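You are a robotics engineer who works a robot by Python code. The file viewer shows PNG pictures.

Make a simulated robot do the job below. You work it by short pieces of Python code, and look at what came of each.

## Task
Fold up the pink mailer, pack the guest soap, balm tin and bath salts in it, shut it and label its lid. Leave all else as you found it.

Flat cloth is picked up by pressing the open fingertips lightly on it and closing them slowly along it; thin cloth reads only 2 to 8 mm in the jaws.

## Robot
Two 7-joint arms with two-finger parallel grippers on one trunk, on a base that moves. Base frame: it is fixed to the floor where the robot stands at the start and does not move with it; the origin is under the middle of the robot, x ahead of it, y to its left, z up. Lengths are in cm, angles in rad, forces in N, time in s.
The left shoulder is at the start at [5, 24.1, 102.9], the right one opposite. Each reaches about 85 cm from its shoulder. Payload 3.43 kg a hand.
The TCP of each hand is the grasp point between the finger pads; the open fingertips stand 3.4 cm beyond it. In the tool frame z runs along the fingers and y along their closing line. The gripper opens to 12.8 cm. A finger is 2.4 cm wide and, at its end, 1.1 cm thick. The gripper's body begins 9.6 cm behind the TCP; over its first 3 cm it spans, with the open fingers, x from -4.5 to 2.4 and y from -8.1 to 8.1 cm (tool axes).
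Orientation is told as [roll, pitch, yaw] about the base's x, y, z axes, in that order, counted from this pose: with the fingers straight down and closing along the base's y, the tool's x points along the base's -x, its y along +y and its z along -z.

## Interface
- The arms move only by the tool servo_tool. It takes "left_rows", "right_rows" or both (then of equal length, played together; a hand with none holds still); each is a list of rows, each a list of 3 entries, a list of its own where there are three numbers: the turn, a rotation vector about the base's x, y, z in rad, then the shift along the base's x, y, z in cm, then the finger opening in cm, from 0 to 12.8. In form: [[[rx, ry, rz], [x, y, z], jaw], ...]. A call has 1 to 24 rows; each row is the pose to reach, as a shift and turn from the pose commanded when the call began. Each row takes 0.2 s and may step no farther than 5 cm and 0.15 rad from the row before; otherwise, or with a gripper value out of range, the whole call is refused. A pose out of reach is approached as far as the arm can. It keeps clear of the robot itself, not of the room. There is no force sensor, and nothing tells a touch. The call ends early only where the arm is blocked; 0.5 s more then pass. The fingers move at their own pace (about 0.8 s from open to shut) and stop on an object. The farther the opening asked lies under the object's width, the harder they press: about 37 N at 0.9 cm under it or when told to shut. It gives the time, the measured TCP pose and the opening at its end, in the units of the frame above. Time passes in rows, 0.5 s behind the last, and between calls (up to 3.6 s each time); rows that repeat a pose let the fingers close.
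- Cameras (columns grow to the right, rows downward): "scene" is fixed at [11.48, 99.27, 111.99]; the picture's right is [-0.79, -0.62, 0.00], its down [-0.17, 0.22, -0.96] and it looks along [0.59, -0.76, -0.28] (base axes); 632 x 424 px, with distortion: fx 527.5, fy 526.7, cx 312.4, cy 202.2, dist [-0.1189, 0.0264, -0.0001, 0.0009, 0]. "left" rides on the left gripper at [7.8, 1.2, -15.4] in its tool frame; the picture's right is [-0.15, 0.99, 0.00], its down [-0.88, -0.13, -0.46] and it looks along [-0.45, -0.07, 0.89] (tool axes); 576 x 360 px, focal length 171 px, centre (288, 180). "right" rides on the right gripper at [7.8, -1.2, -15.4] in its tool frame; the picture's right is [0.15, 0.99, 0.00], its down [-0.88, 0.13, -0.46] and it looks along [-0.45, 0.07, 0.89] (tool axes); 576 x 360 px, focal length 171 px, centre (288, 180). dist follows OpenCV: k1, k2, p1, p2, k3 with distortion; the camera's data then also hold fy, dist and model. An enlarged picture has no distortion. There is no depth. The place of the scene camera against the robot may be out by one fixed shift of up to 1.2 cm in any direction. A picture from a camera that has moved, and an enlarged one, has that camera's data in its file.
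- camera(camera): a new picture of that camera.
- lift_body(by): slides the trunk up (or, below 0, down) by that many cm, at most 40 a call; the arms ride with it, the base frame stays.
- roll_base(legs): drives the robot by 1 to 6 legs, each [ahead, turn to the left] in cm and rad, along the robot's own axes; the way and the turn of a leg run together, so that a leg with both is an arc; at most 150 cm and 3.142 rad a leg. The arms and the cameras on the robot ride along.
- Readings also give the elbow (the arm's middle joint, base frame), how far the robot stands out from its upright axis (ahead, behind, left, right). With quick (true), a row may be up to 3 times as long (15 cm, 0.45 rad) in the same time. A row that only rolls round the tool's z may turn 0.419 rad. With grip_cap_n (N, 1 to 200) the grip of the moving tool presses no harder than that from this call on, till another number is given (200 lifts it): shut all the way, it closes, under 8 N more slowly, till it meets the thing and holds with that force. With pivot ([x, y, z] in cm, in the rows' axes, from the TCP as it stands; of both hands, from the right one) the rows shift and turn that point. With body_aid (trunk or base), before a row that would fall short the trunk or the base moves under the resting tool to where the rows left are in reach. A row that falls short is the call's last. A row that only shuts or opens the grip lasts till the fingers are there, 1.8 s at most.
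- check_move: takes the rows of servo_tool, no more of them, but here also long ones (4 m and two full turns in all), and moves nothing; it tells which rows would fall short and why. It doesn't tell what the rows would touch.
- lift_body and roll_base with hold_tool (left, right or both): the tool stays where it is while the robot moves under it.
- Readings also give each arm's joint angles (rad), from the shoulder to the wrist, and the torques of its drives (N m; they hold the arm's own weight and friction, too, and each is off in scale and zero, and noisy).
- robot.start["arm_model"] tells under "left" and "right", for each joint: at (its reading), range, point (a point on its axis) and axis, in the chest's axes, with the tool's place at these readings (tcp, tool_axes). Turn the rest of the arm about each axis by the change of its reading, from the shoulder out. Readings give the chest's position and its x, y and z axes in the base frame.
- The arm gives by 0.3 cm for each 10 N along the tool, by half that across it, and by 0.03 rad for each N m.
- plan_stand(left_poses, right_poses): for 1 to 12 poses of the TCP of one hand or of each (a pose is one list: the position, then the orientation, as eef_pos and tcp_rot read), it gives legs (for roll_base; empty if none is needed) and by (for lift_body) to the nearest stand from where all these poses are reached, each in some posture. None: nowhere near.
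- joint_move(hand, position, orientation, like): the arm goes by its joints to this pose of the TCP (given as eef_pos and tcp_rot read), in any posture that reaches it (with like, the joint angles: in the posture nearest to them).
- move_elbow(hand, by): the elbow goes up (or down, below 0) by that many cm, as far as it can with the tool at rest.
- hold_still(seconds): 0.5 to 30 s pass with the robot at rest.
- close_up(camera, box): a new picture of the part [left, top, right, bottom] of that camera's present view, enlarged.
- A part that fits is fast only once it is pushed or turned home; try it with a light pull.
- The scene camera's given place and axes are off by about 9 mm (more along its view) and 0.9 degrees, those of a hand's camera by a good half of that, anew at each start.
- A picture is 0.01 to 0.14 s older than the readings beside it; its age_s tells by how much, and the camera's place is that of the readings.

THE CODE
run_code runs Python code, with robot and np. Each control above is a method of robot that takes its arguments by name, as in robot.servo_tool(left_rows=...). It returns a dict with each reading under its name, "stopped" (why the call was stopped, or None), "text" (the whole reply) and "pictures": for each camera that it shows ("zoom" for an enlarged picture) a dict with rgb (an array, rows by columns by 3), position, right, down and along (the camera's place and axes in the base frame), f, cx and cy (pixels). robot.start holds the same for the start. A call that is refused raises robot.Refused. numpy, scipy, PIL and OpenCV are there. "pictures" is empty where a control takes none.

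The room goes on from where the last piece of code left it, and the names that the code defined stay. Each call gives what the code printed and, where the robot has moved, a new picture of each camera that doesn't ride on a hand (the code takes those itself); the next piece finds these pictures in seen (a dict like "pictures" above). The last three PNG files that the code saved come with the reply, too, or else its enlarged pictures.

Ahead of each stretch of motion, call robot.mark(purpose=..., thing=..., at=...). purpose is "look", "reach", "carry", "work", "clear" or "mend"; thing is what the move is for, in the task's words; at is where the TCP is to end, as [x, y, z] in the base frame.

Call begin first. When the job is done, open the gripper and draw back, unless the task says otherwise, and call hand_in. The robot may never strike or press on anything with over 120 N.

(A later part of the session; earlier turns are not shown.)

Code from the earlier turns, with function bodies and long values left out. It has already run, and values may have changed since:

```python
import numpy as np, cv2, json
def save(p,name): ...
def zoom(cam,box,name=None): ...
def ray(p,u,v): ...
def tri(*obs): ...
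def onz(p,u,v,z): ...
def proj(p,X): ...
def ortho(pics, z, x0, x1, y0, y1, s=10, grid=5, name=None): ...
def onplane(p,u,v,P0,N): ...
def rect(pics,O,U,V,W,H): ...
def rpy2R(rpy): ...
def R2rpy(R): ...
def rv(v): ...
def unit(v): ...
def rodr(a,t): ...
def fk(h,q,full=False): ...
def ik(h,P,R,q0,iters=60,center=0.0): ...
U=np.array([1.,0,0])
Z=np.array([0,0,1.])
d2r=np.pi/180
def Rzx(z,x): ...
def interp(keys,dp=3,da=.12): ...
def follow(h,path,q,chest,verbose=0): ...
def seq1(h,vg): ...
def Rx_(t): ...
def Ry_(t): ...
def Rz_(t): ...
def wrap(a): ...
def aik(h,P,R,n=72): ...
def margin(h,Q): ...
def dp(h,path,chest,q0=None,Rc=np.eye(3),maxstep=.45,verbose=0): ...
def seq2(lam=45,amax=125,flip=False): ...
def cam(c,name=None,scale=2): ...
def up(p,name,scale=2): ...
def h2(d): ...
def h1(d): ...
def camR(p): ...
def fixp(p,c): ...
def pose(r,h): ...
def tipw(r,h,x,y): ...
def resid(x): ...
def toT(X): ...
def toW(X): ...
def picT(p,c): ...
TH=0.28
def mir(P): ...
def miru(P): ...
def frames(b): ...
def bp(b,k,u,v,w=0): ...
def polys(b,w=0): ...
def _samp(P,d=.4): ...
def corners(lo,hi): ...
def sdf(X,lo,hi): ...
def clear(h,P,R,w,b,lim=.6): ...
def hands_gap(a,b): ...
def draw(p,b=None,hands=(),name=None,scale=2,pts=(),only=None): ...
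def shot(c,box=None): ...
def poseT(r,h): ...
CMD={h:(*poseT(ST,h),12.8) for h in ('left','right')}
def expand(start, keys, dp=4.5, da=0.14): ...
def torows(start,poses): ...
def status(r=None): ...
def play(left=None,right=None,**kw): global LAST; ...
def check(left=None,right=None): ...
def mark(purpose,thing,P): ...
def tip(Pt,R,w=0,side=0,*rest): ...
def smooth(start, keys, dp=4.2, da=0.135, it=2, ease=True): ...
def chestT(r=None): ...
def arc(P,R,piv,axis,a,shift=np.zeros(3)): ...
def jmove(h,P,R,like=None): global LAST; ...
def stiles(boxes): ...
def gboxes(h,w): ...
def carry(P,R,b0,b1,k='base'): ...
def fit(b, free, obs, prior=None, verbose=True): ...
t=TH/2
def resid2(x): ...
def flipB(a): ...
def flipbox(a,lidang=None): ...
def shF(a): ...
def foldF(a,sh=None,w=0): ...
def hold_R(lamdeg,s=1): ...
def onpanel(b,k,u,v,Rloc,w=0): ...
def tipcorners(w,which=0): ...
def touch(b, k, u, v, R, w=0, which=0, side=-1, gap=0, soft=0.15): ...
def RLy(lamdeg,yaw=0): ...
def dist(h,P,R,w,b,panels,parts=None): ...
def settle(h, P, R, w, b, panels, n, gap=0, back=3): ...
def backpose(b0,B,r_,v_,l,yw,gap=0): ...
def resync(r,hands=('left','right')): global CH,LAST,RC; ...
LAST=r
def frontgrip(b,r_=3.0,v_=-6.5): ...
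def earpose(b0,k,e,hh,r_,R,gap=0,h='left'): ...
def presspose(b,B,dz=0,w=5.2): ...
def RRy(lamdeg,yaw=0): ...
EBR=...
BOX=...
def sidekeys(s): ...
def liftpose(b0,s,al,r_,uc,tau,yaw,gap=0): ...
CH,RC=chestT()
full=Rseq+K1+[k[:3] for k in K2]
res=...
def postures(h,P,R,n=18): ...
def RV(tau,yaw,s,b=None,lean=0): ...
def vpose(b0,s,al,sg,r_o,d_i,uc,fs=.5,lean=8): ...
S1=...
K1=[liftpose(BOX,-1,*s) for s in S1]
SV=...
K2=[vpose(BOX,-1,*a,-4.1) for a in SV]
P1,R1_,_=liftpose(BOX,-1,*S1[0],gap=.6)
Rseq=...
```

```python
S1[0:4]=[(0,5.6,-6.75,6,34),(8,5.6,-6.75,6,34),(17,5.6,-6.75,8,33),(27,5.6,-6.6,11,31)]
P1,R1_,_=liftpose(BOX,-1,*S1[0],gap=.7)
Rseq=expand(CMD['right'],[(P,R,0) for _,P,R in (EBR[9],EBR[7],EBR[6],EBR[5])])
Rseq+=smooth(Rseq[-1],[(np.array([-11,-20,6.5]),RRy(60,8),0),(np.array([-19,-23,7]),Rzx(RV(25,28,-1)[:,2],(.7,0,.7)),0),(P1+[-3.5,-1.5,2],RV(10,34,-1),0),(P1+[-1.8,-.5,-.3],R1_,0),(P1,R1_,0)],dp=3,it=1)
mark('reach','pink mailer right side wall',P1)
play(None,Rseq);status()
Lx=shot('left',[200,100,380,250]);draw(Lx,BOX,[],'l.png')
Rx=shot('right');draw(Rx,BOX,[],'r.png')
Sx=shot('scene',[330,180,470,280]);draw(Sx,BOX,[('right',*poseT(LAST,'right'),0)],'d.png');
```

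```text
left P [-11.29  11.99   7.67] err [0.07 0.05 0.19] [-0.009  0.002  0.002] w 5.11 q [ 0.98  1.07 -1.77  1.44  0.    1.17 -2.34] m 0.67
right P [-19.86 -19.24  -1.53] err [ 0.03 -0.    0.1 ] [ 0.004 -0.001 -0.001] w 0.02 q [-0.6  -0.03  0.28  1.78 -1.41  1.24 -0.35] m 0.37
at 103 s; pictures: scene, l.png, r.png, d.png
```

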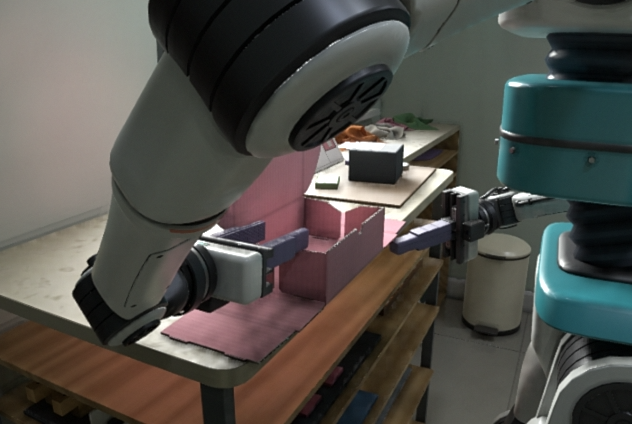

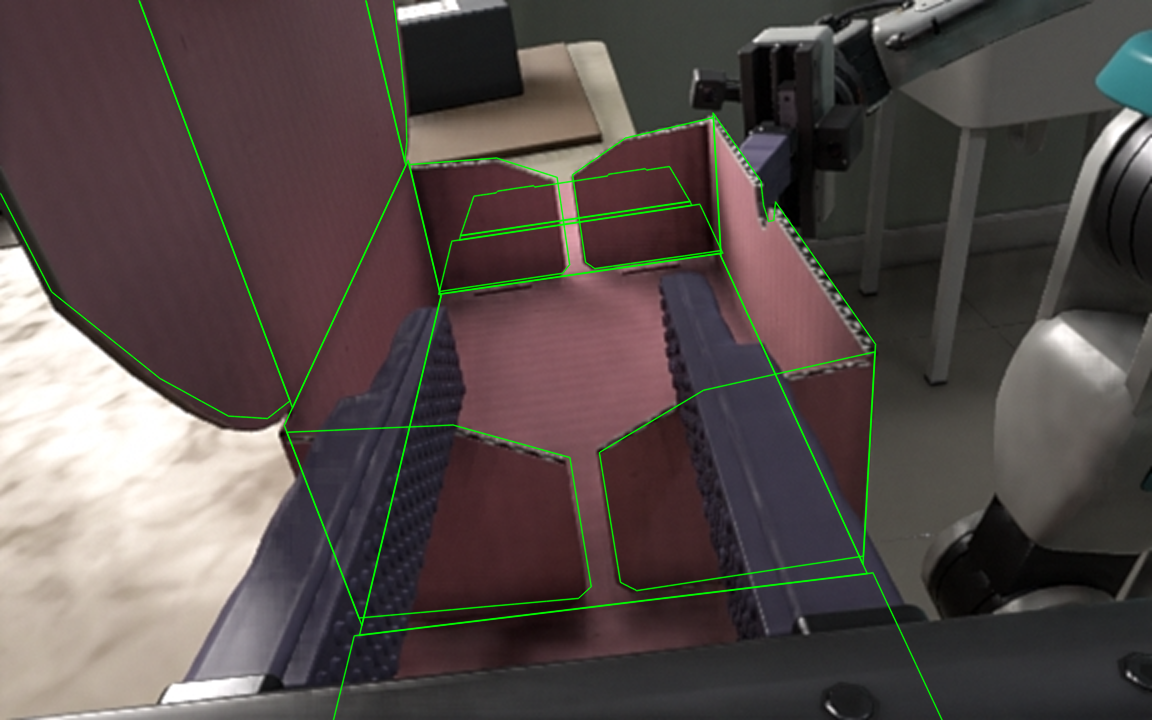

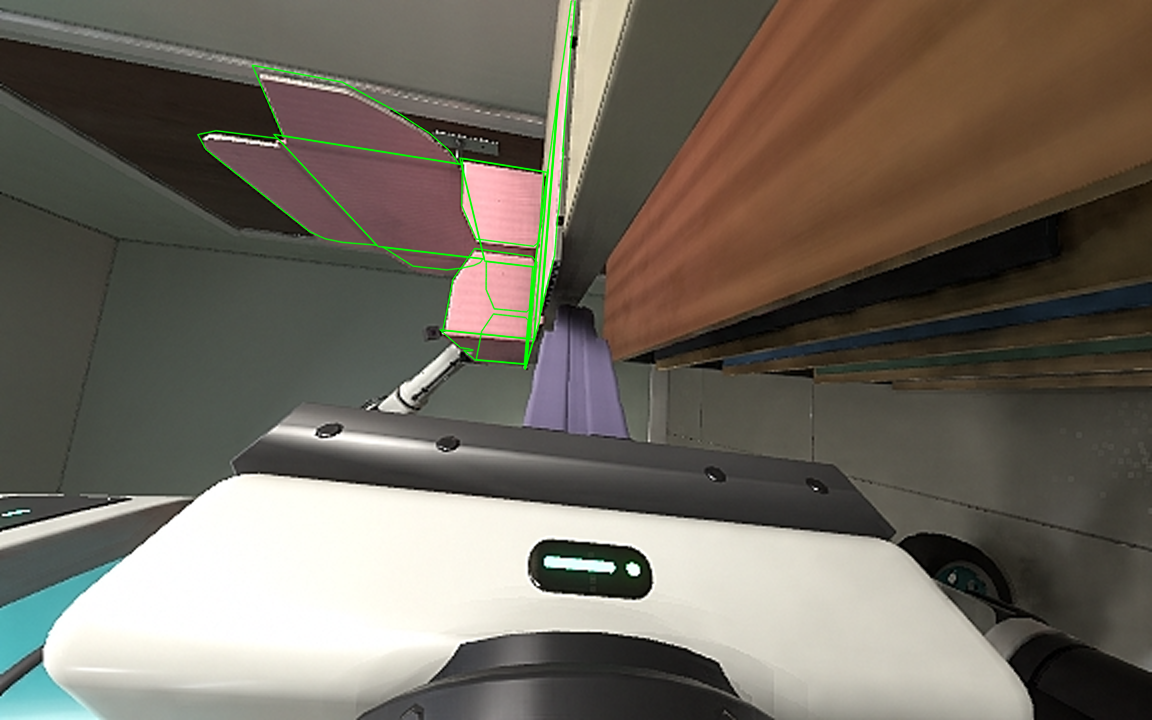

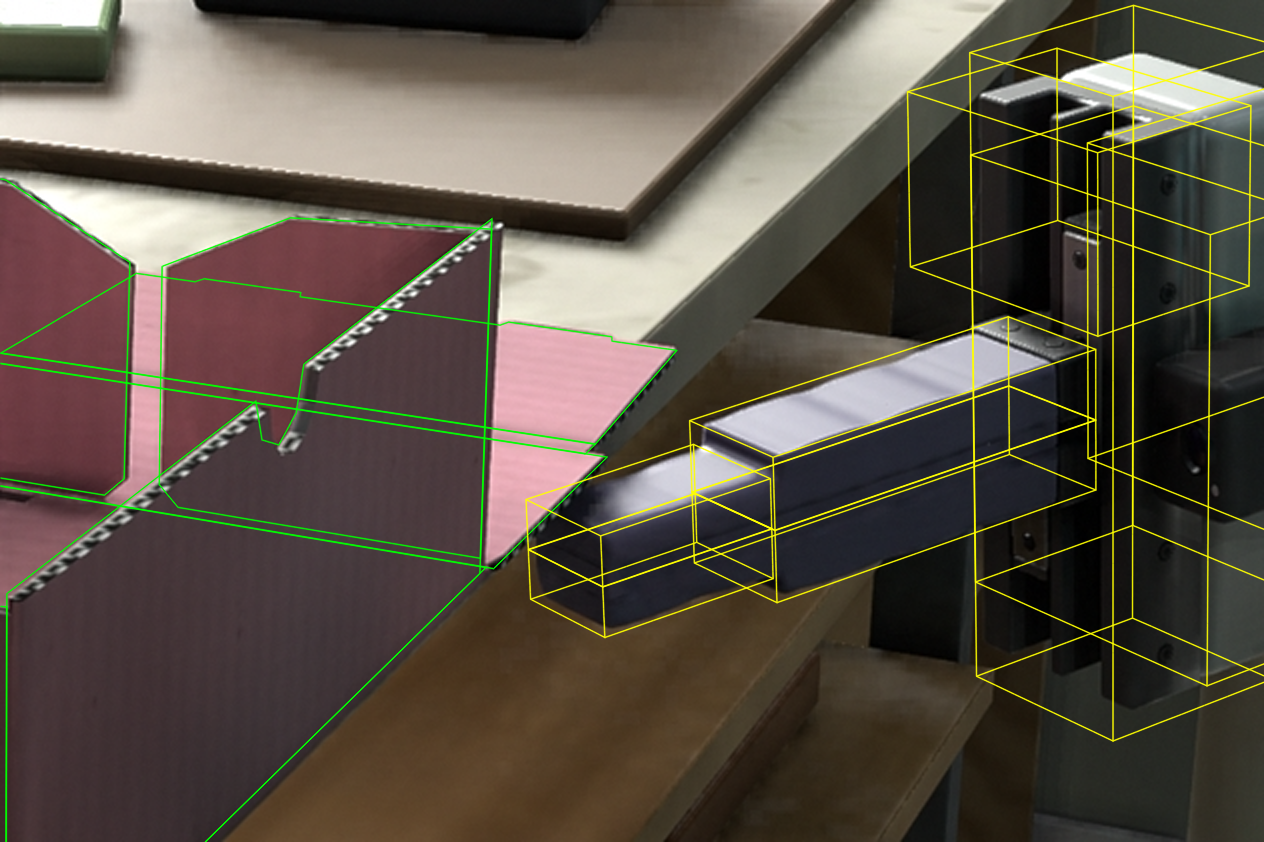

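```python
K1=[liftpose(BOX,-1,*s) for s in S1]
Rseq=expand(CMD['right'],K1[:7])
mark('work','pink mailer right side wall',K2[-1][0])
play(None,Rseq);status();BOX['oR']=54
Lx=shot('left',[200,40,380,250]);draw(Lx,BOX,[],'l.png')
Rx=shot('right');draw(Rx,BOX,[],'r.png')
Sx=shot('scene',[280,130,470,280]);draw(Sx,BOX,[],'d.png');
```

```text
left P [-11.1   12.07   7.84] err [0.26 0.13 0.36] [-0.009 -0.006  0.004] w 5.14 q [ 0.98  1.07 -1.76  1.44  0.    1.16 -2.34] m 0.66
right P [-16.72 -17.76   4.94] err [-0.04 -0.12  0.08] [-0.001  0.005  0.001] w 0.02 q [-0.4   0.23  0.15  2.06 -1.7   1.34  0.21] m 0.45
at 105 s; pictures: scene, l.png, r.png, d.png
```

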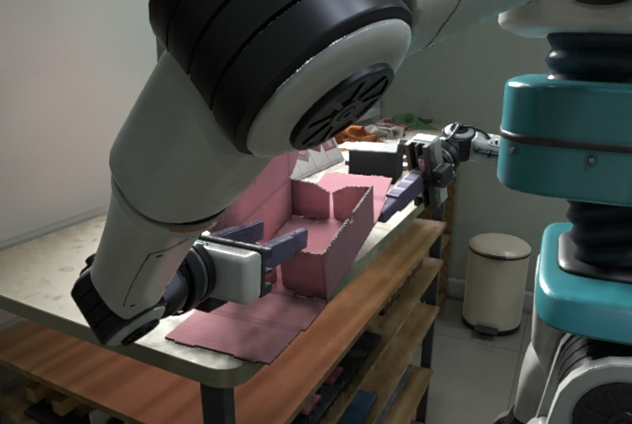

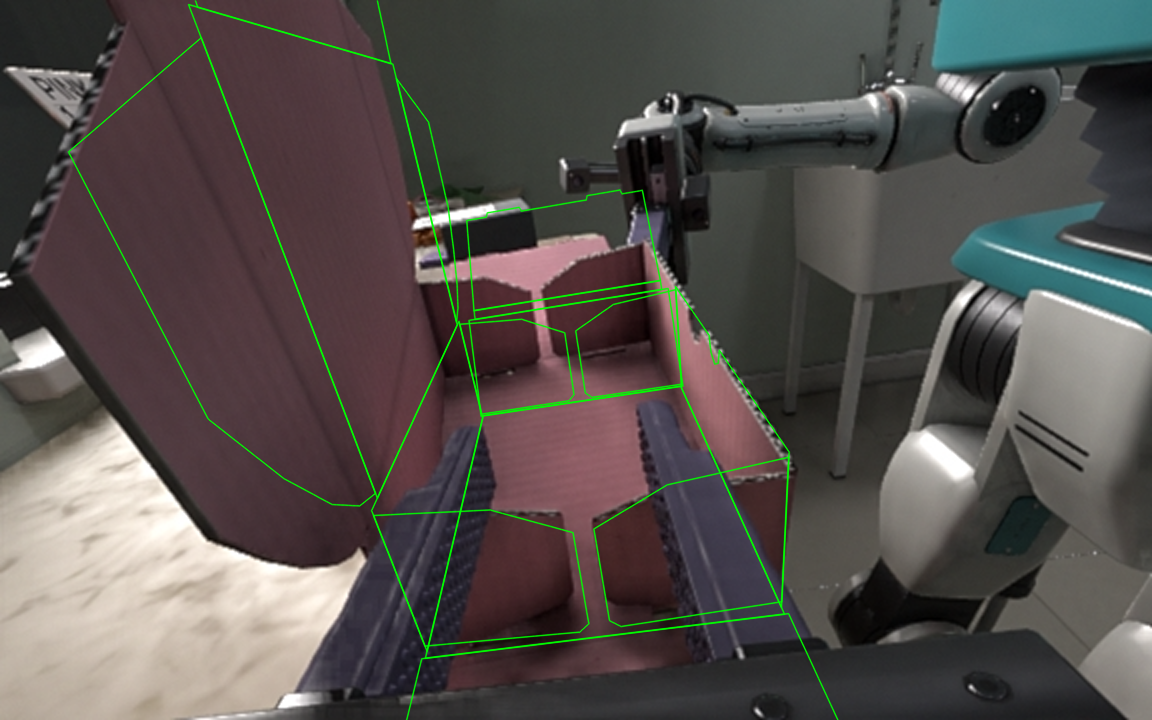

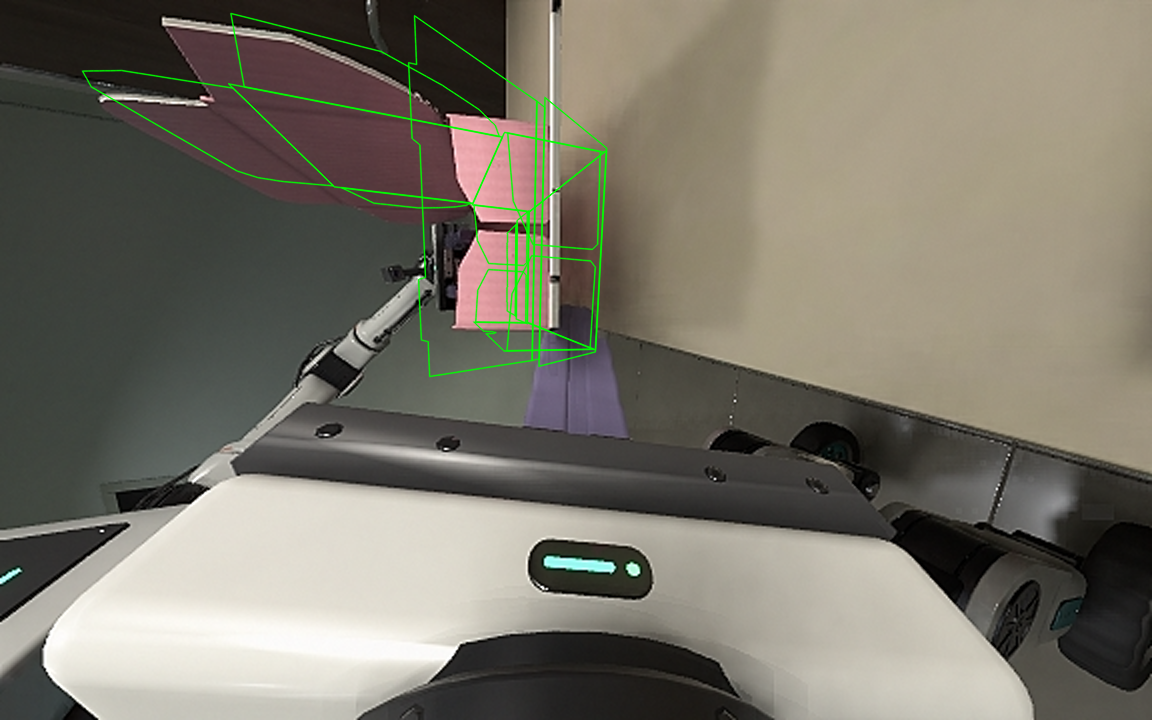

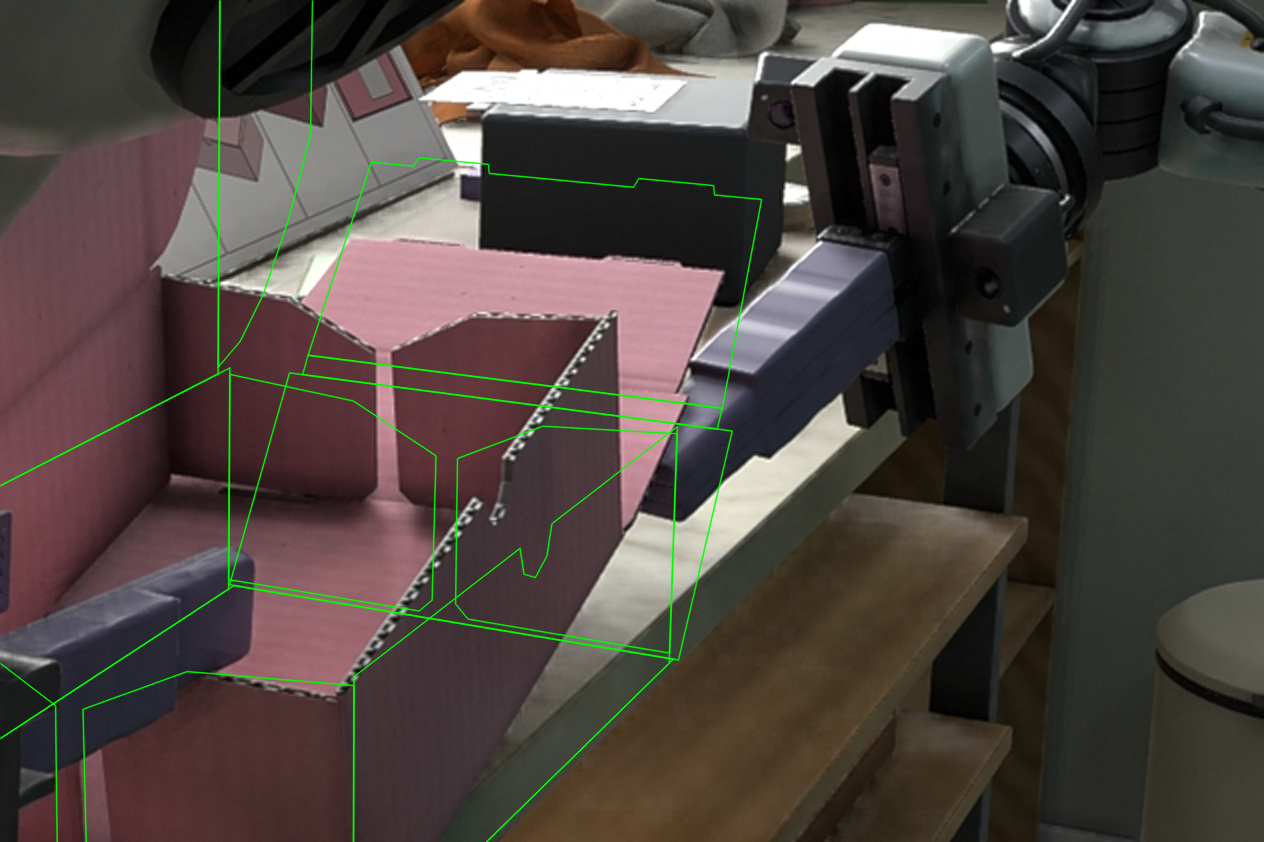

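```python
b=dict(BOX,roll=-8,z=1.5,oR=15,yaw=4)
b=fit(b,['u','v','z','yaw','roll','pitch','oR','sR','B','F','eFR','eBR','eFL','eBL'],[(Sx,2,[('F',-13.85,-10.45,0,612,315),('F',-13.85,10.45,0,341,692),('F',-12.78,0,0,496,521),('eFR',-12.05,-17,0,394,351),('eBR',12.05,-17,0,376,350),('B',13.85,-10.45,0,156,268),('iR',-6.35,-25.05,t,723,271),('iR',6.35,-25.05,t,351,239),('oR',-7.1,-17.75,t,686,396),('base',3.65,-10.15,t,255,493),('base',-6.95,-10.8,0,626,533),('eFR',-7.25,-16.6,0,420,506),('eBR',7.25,-16.6,0,359,502)]),
(Lx,2,[('F',-13.85,-10.45,0,645,243),('F',-13.85,10.45,0,791,468),('eFR',-12.05,-17,0,543,288),('eBR',12.05,-17,0,531,291),('eBL',12.05,17,0,562,514),('eFL',-12.05,17,0,594,524),('iR',-6.35,-25.05,t,604,236),('fL',24.7,15.7,0,18,275),('fL',19.9,15.7,0,210,538),('eBL',7.65,17,0,572,590)]),
(Rx,2,[('iR',-6.35,-25.05,0,555,327),('fR',24.7,-15.7,0,163,21),('F',-13.85,-10.45,0,453,328),('B',13.85,-10.45,0,448,115)])])
draw(Sx,b,[('right',*poseT(LAST,'right'),0)],'d.png');draw(Lx,b,[],'l.png')
print(LAST['left_joint torques'],LAST['right_joint torques'])
draw(shot('left',[255,180,345,245]),None,[],'l2.png');
```

```text
{'u': -10.4, 'v': 0.45, 'z': 1.6, 'yaw': 4.22, 'roll': -9.4, 'pitch': 0.09, 'oR': 9.77, 'sR': -1.7, 'B': 92.86, 'F': 90.63, 'eFR': 86.08, 'eBR': 83.87, 'eFL': 99.82, 'eBL': 109.09} rms cm 0.088 max 0.22
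[5.18, 3.32, 1.75, 0.63, -1.12, -0.38, 0.28] [2.8, 1.94, 0.88, 6.4, 1.29, -0.26, 0.13]
at 105 s; pictures: d.png, l.png, l2.png
```

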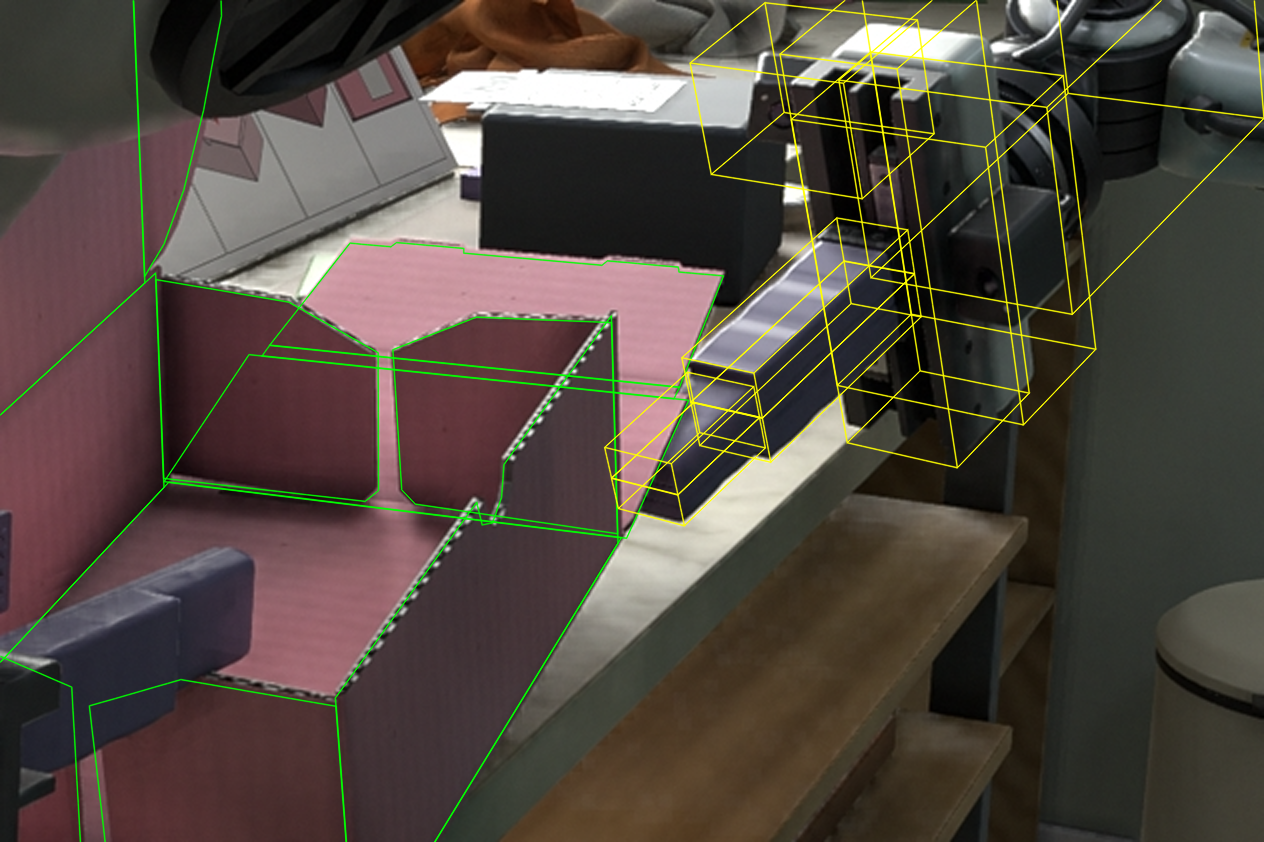

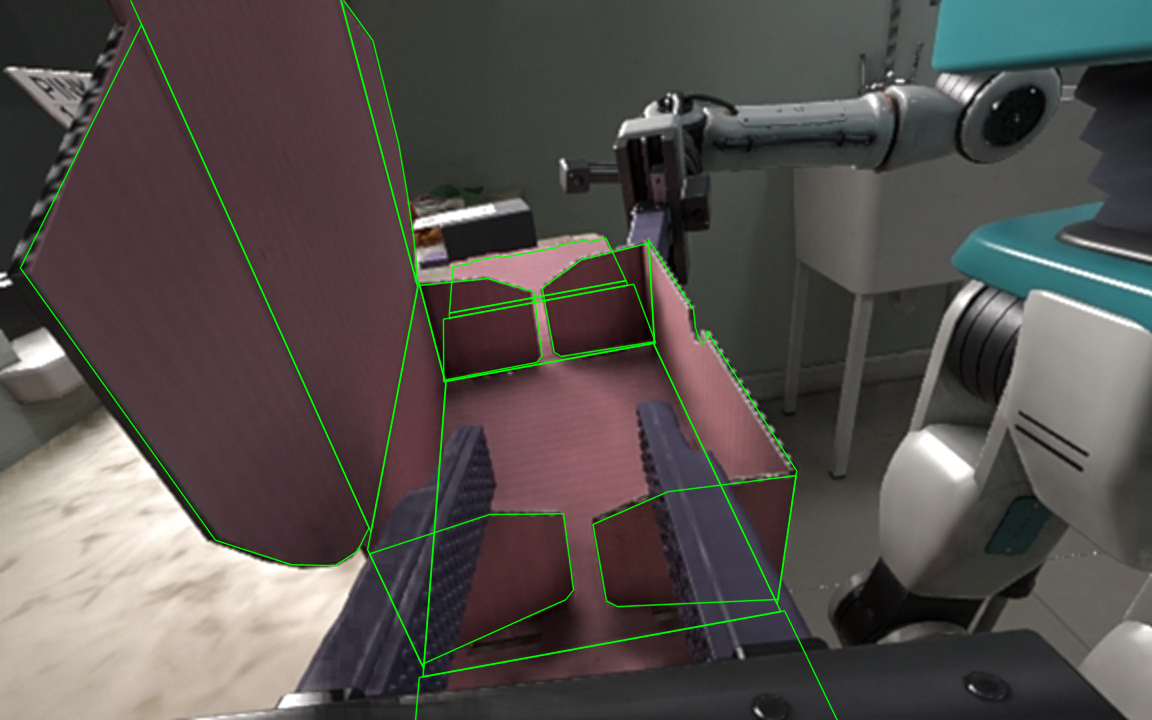

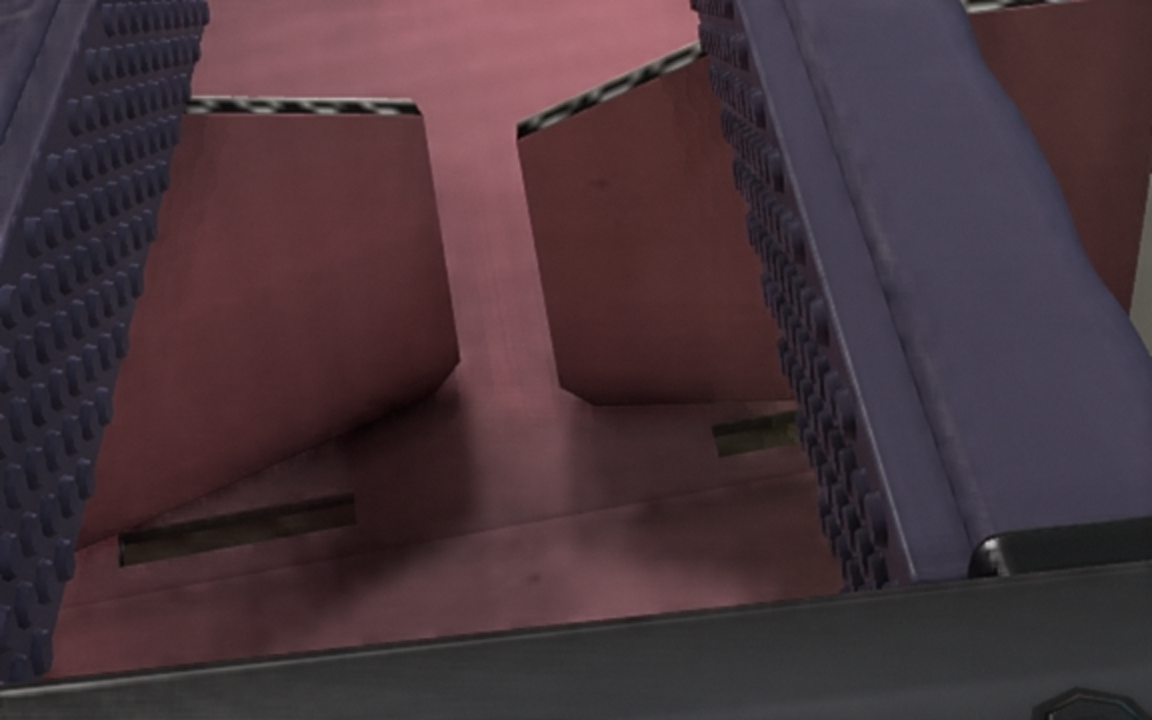

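```python
BOX=dict(b)
P0,R0_,_=CMD['left']
Rz4=rv(Z*3*d2r)
Lseq=expand(CMD['left'],[(P0+Rz4@np.array([.1,-2.5,0])+[.1,0,-.03],Rz4@R0_,6.5,6)])
mark('mend','pink mailer',Lseq[-1][0])
play(Lseq);status();BOX.update(roll=0,z=0,pitch=0,oR=48,sR=0,eFL=122,eBL=125)
Lx=shot('left',[200,40,380,250]);draw(Lx,BOX,[],'l.png')
Rx=shot('right');draw(Rx,BOX,[],'r.png')
Sx=shot('scene',[200,150,470,340]);draw(Sx,BOX,[],'d.png');
```

```text
left P [-10.74   9.72   8.06] err [0.29 0.27 0.61] [-0.005 -0.012  0.008] w 6.51 q [ 0.99  1.07 -1.78  1.52  0.06  1.04 -2.37] m 0.63
right P [-16.65 -17.69   4.82] err [ 0.03 -0.05 -0.04] [-0.004  0.003 -0.001] w 0.02 q [-0.4   0.23  0.15  2.06 -1.7   1.33  0.21] m 0.45
at 106 s; pictures: scene, l.png, r.png, d.png
```

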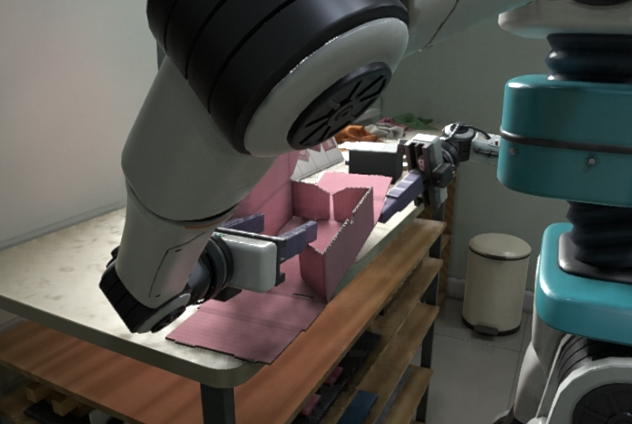

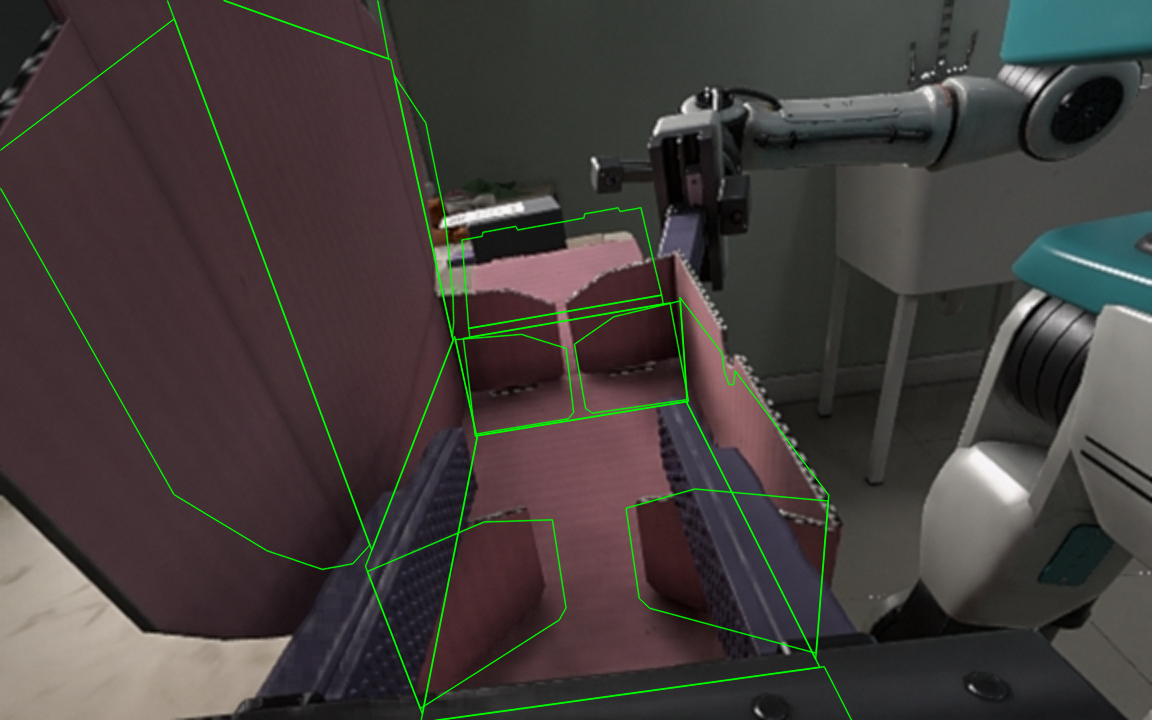

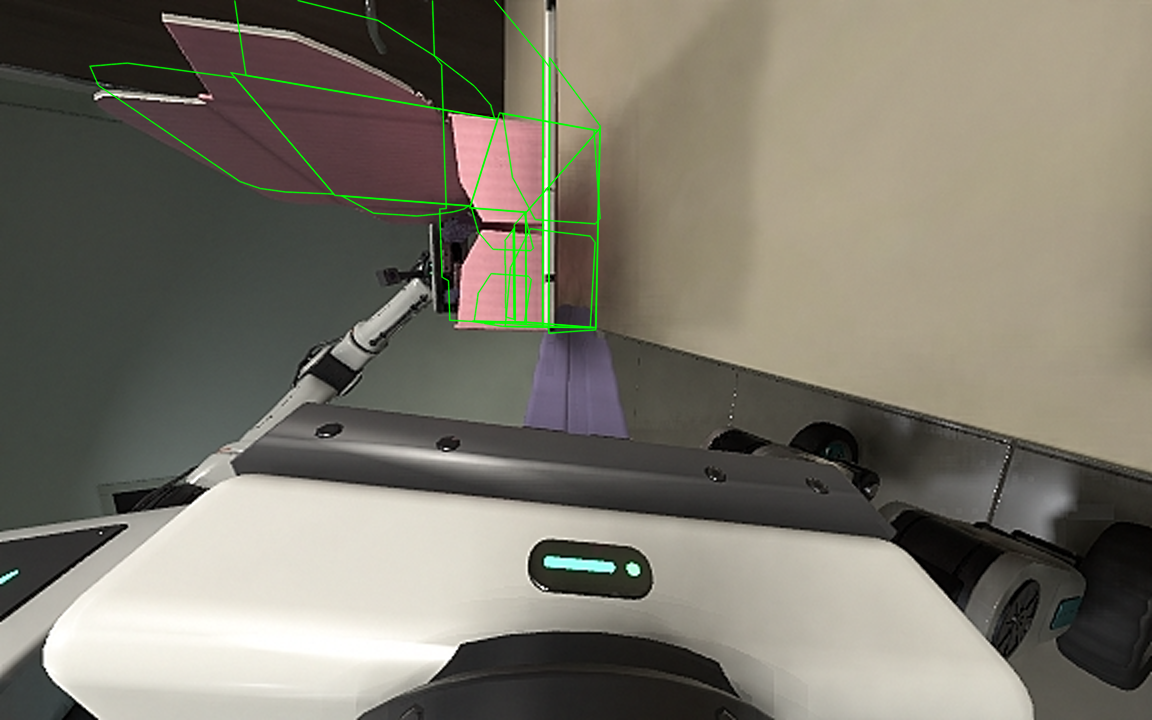

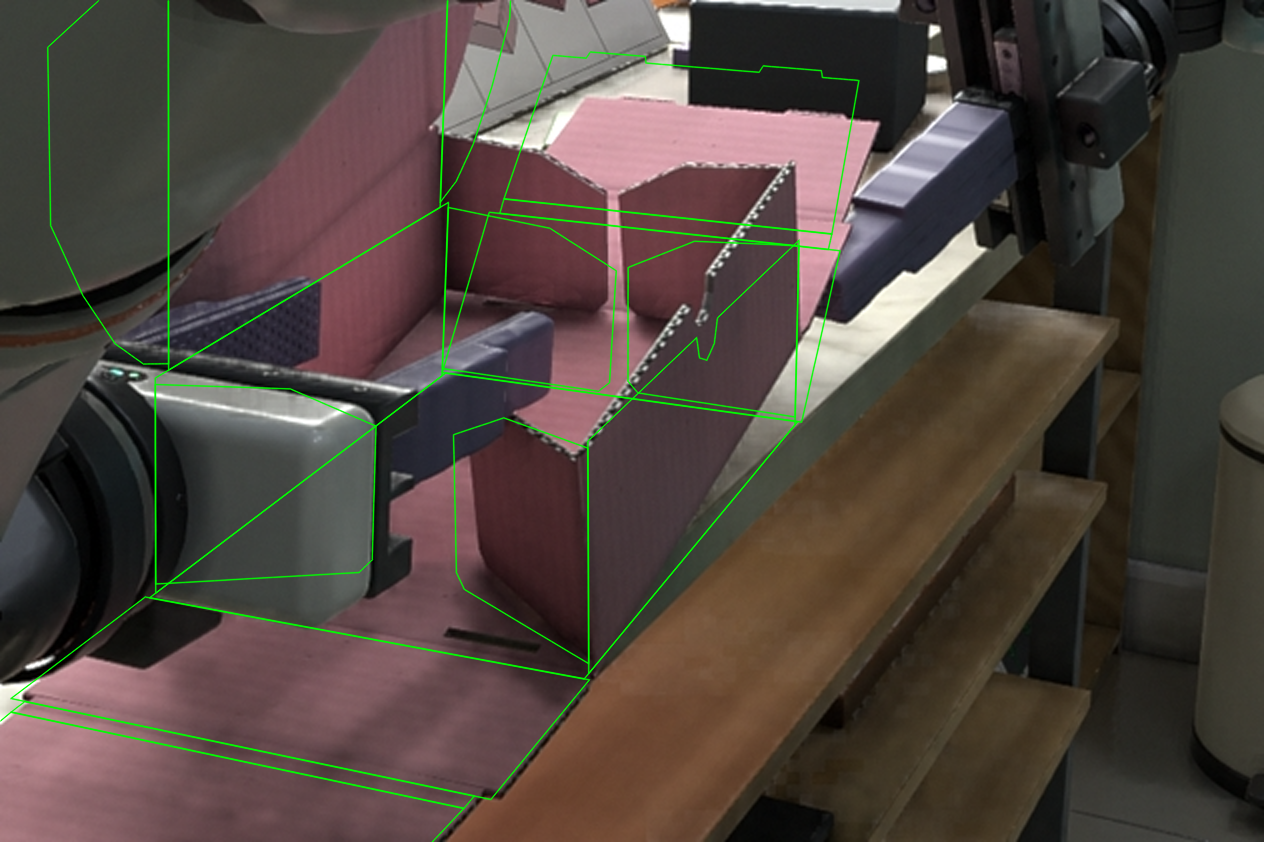

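```python
P0,R0_,_=CMD['left']
Lseq=expand(CMD['left'],[(P0+[.15,0,0],R0_,7.3,3)])
mark('mend','pink mailer',Lseq[-1][0])
play(Lseq);status()
Lx=shot('left',[200,40,380,250]);draw(Lx,BOX,[],'l.png')
Rx=shot('right');draw(Rx,BOX,[],'r.png')
Sx=shot('scene',[200,150,470,340]);draw(Sx,BOX,[],'d.png');
```

```text
left P [-10.76   9.51   8.15] err [0.12 0.06 0.7 ] [-0.014 -0.008  0.001] w 7.24 q [ 0.99  1.06 -1.78  1.52  0.06  1.04 -2.37] m 0.63
right P [-16.68 -17.72   4.89] err [ 0.   -0.08  0.03] [-0.001 -0.001  0.   ] w 0.02 q [-0.4   0.23  0.15  2.06 -1.7   1.33  0.21] m 0.45
at 107 s; pictures: scene, l.png, r.png, d.png
```

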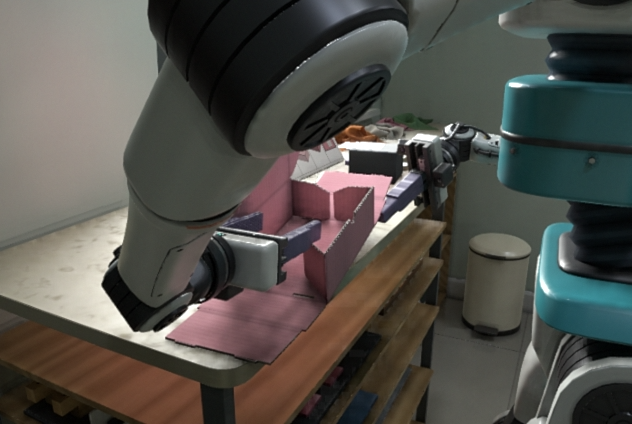

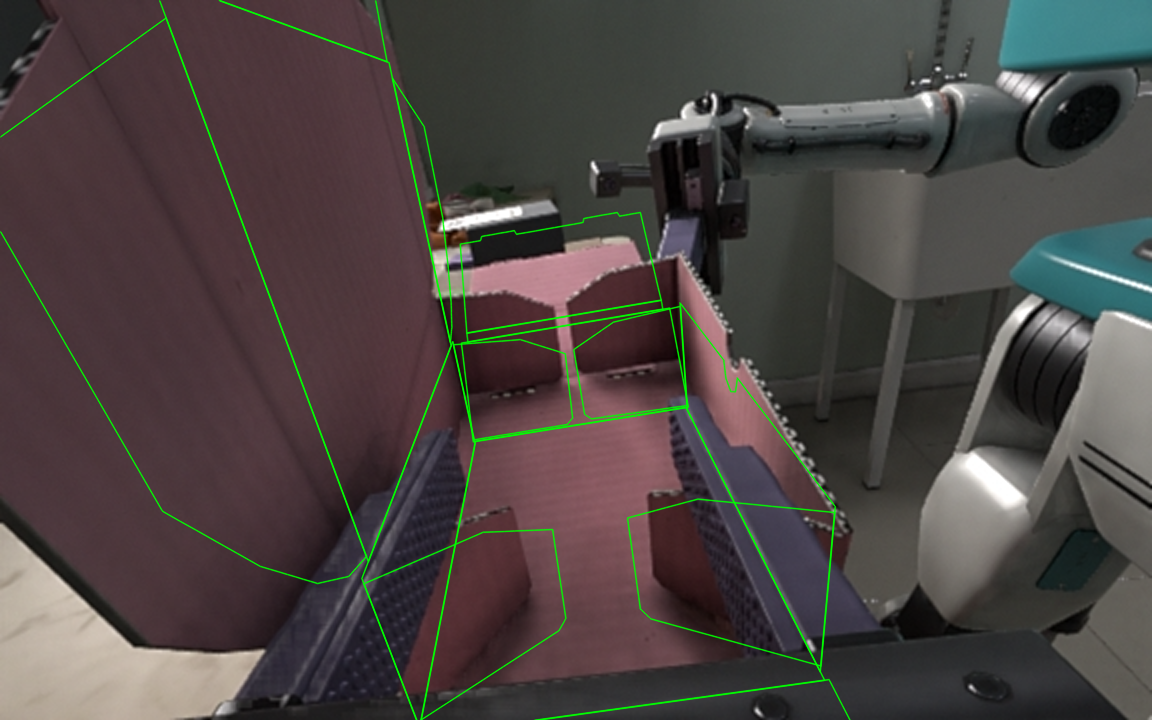

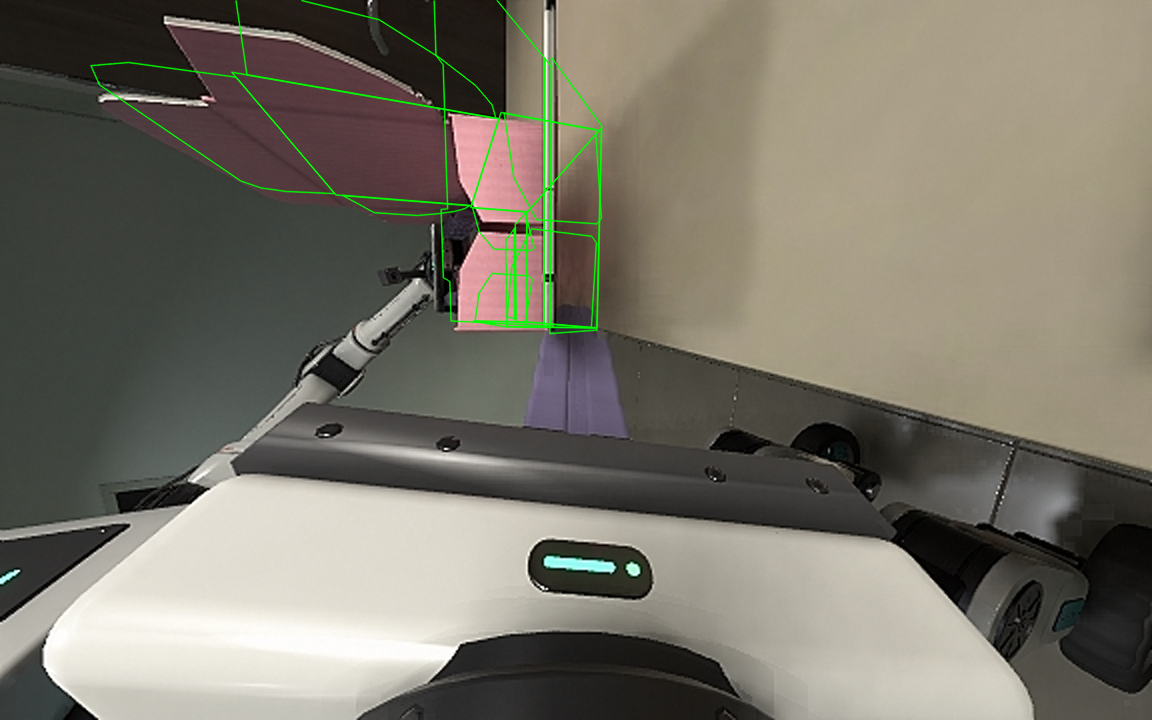

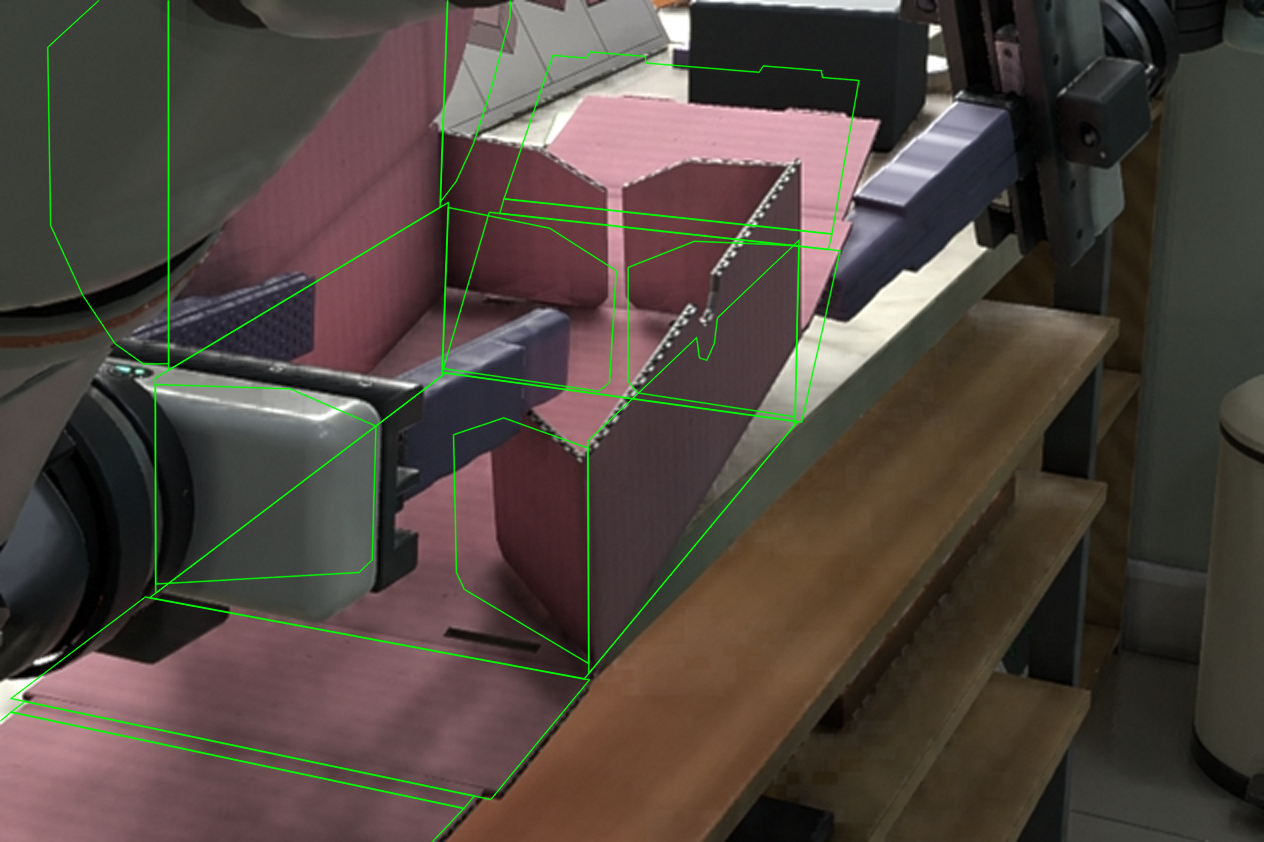

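```python
b=dict(b,eFL=138,eBL=138)
b=fit(b,['u','v','z','yaw','roll','oR','B','F','eFR','eBR','eFL','eBL'],[(Sx,2,[('F',-13.85,-10.45,0,797,161),('F',-13.85,10.45,0,583,457),('F',-12.78,0,0,705,323),('eFR',-12.05,-17,0,624,188),('eBR',12.05,-17,0,605,188),('B',13.85,-10.45,0,434,125),('iR',-6.35,-25.05,t,879,120),('iR',6.35,-25.05,t,585,96),('base',3.65,-10.15,t,511,302),('base',-3.65,10.15,t,493,639),('eFL',-7.65,17,0,497,540),('oL',7.1,17.75,t,24,696),('oL',-7.1,17.75,t,498,793)]),
(Lx,2,[('F',-13.85,-10.45,0,680,256),('F',-13.85,10.45,0,847,530),('eFR',-12.05,-17,0,567,302),('eBR',12.05,-17,0,555,306),('eBL',12.05,17,0,510,510),('eFL',-12.05,17,0,650,494),('fL',19.9,15.7,0,136,644),('eBL',7.65,17,0,530,587),('eFL',-7.65,17,0,653,577)])])
PL,RL_=poseT(LAST,'left')
for k,u in (('eFL',-13.35),('eBL',13.35)):print(k,'corner in tool',((bp(b,k,u,14.4)-PL)@RL_).round(2))
def underpose(b,k,r_,uc,tau,yaw,s=-1,gap=0):
    o,st_,i=sidekeys(s);R=RV(tau,yaw,s,b);h='left' if s>0 else 'right'
    P=touch(b,k,uc,s*(10.8+r_),R,soft=.3);Rb,tb=frames(b)['base'];P=P+Rb[:,0]*(uc-((P+3.4*R[:,2]-tb)@Rb[:,0]))
    return settle(h,P,R,0,b,[o,st_,i],frames(b)[k][0][:,2],gap,back=1.2),R,0
Pr,Rr=poseT(LAST,'right');print('tip in oR',((Pr+3.4*Rr[:,2]-frames(b)['oR'][1])@frames(b)['oR'][0]).round(2),clear('right',Pr,Rr,0,b,.5))
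ks=[underpose(b,'oR',r_,uc,tau,yw) for r_,uc,tau,yw in ((7,-5.3,18,13),(9,-5,16,13),(11,-4.8,14,13),(12.6,-4.6,13,13))]
for k in ks:print(k[0].round(2),clear('right',*k,b,1))
print(CMD['right'][0])
```

```text
{'u': -10.38, 'v': 0.24, 'z': 1.5, 'yaw': 4.37, 'roll': -8.83, 'oR': 11.77, 'B': 92.31, 'F': 89.82, 'eFR': 87.03, 'eBR': 84.71, 'eFL': 132.87, 'eBL': 141.11} rms cm 0.194 max 0.92
eFL corner in tool [-1.26  4.38  0.9 ]
eBL corner in tool [-1.38 -3.92  1.01]
tip in oR [ -6.49 -14.49  -0.94] {'f-:oR': -0.39, 'f-:sR': -0.23, 'F-:sR': 0.42, 'f-:iR': -0.23, 'F-:iR': -0.08}
[-14.78 -21.16   5.2 ] {'f-:oR': 0.41, 'f-:sR': 0.41, 'f-:iR': 0.42, 'F-:iR': 0.0}
[-14.35 -22.98   5.85] {'f-:iR': 0.29, 'F-:iR': 0.0}
[-14.02 -24.75   6.63] {'f-:iR': 0.01, 'F-:iR': 0.75}
[-13.7  -26.23   7.11] {'f-:iR': 0.0}
[-16.68099    -17.64179974   4.85792497]
at 107 s; pictures: none, as the robot has not moved
```

```python
BOX=dict(b)
Rseq=expand(CMD['right'],[(P+Z*.35,R,0) for P,R,_ in ks]+[(ks[-1][0]+[0,.5,1.2],ks[-1][1],0)],dp=2)
P0,R0_,w0=CMD['left']
Lseq=expand(CMD['left'],[(P0+[0,0,.2],R0_,w0,2)])
mark('mend','pink mailer right side wall',Rseq[-1][0])
play(Lseq,Rseq);status();BOX.update(roll=0,z=0,pitch=0,oR=36,sR=0,eFL=122,eBL=125)
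Lx=shot('left',[200,40,380,250]);draw(Lx,BOX,[],'l.png')
Rx=shot('right');draw(Rx,BOX,[],'r.png')
Sx=shot('scene',[200,150,470,340]);draw(Sx,BOX,[],'d.png');
```

```text
left P [-10.74   9.48   8.09] err [0.15 0.03 0.44] [-0.01   0.005  0.006] w 7.25 q [ 0.99  1.06 -1.78  1.52  0.06  1.04 -2.36] m 0.64
right P [-13.82 -25.8    8.35] err [-0.12 -0.07  0.04] [-0.004  0.003  0.003] w 0.02 q [-0.2   0.4   0.27  1.79 -1.36  1.59  0.12] m 0.42
at 109 s; pictures: scene, l.png, r.png, d.png
```

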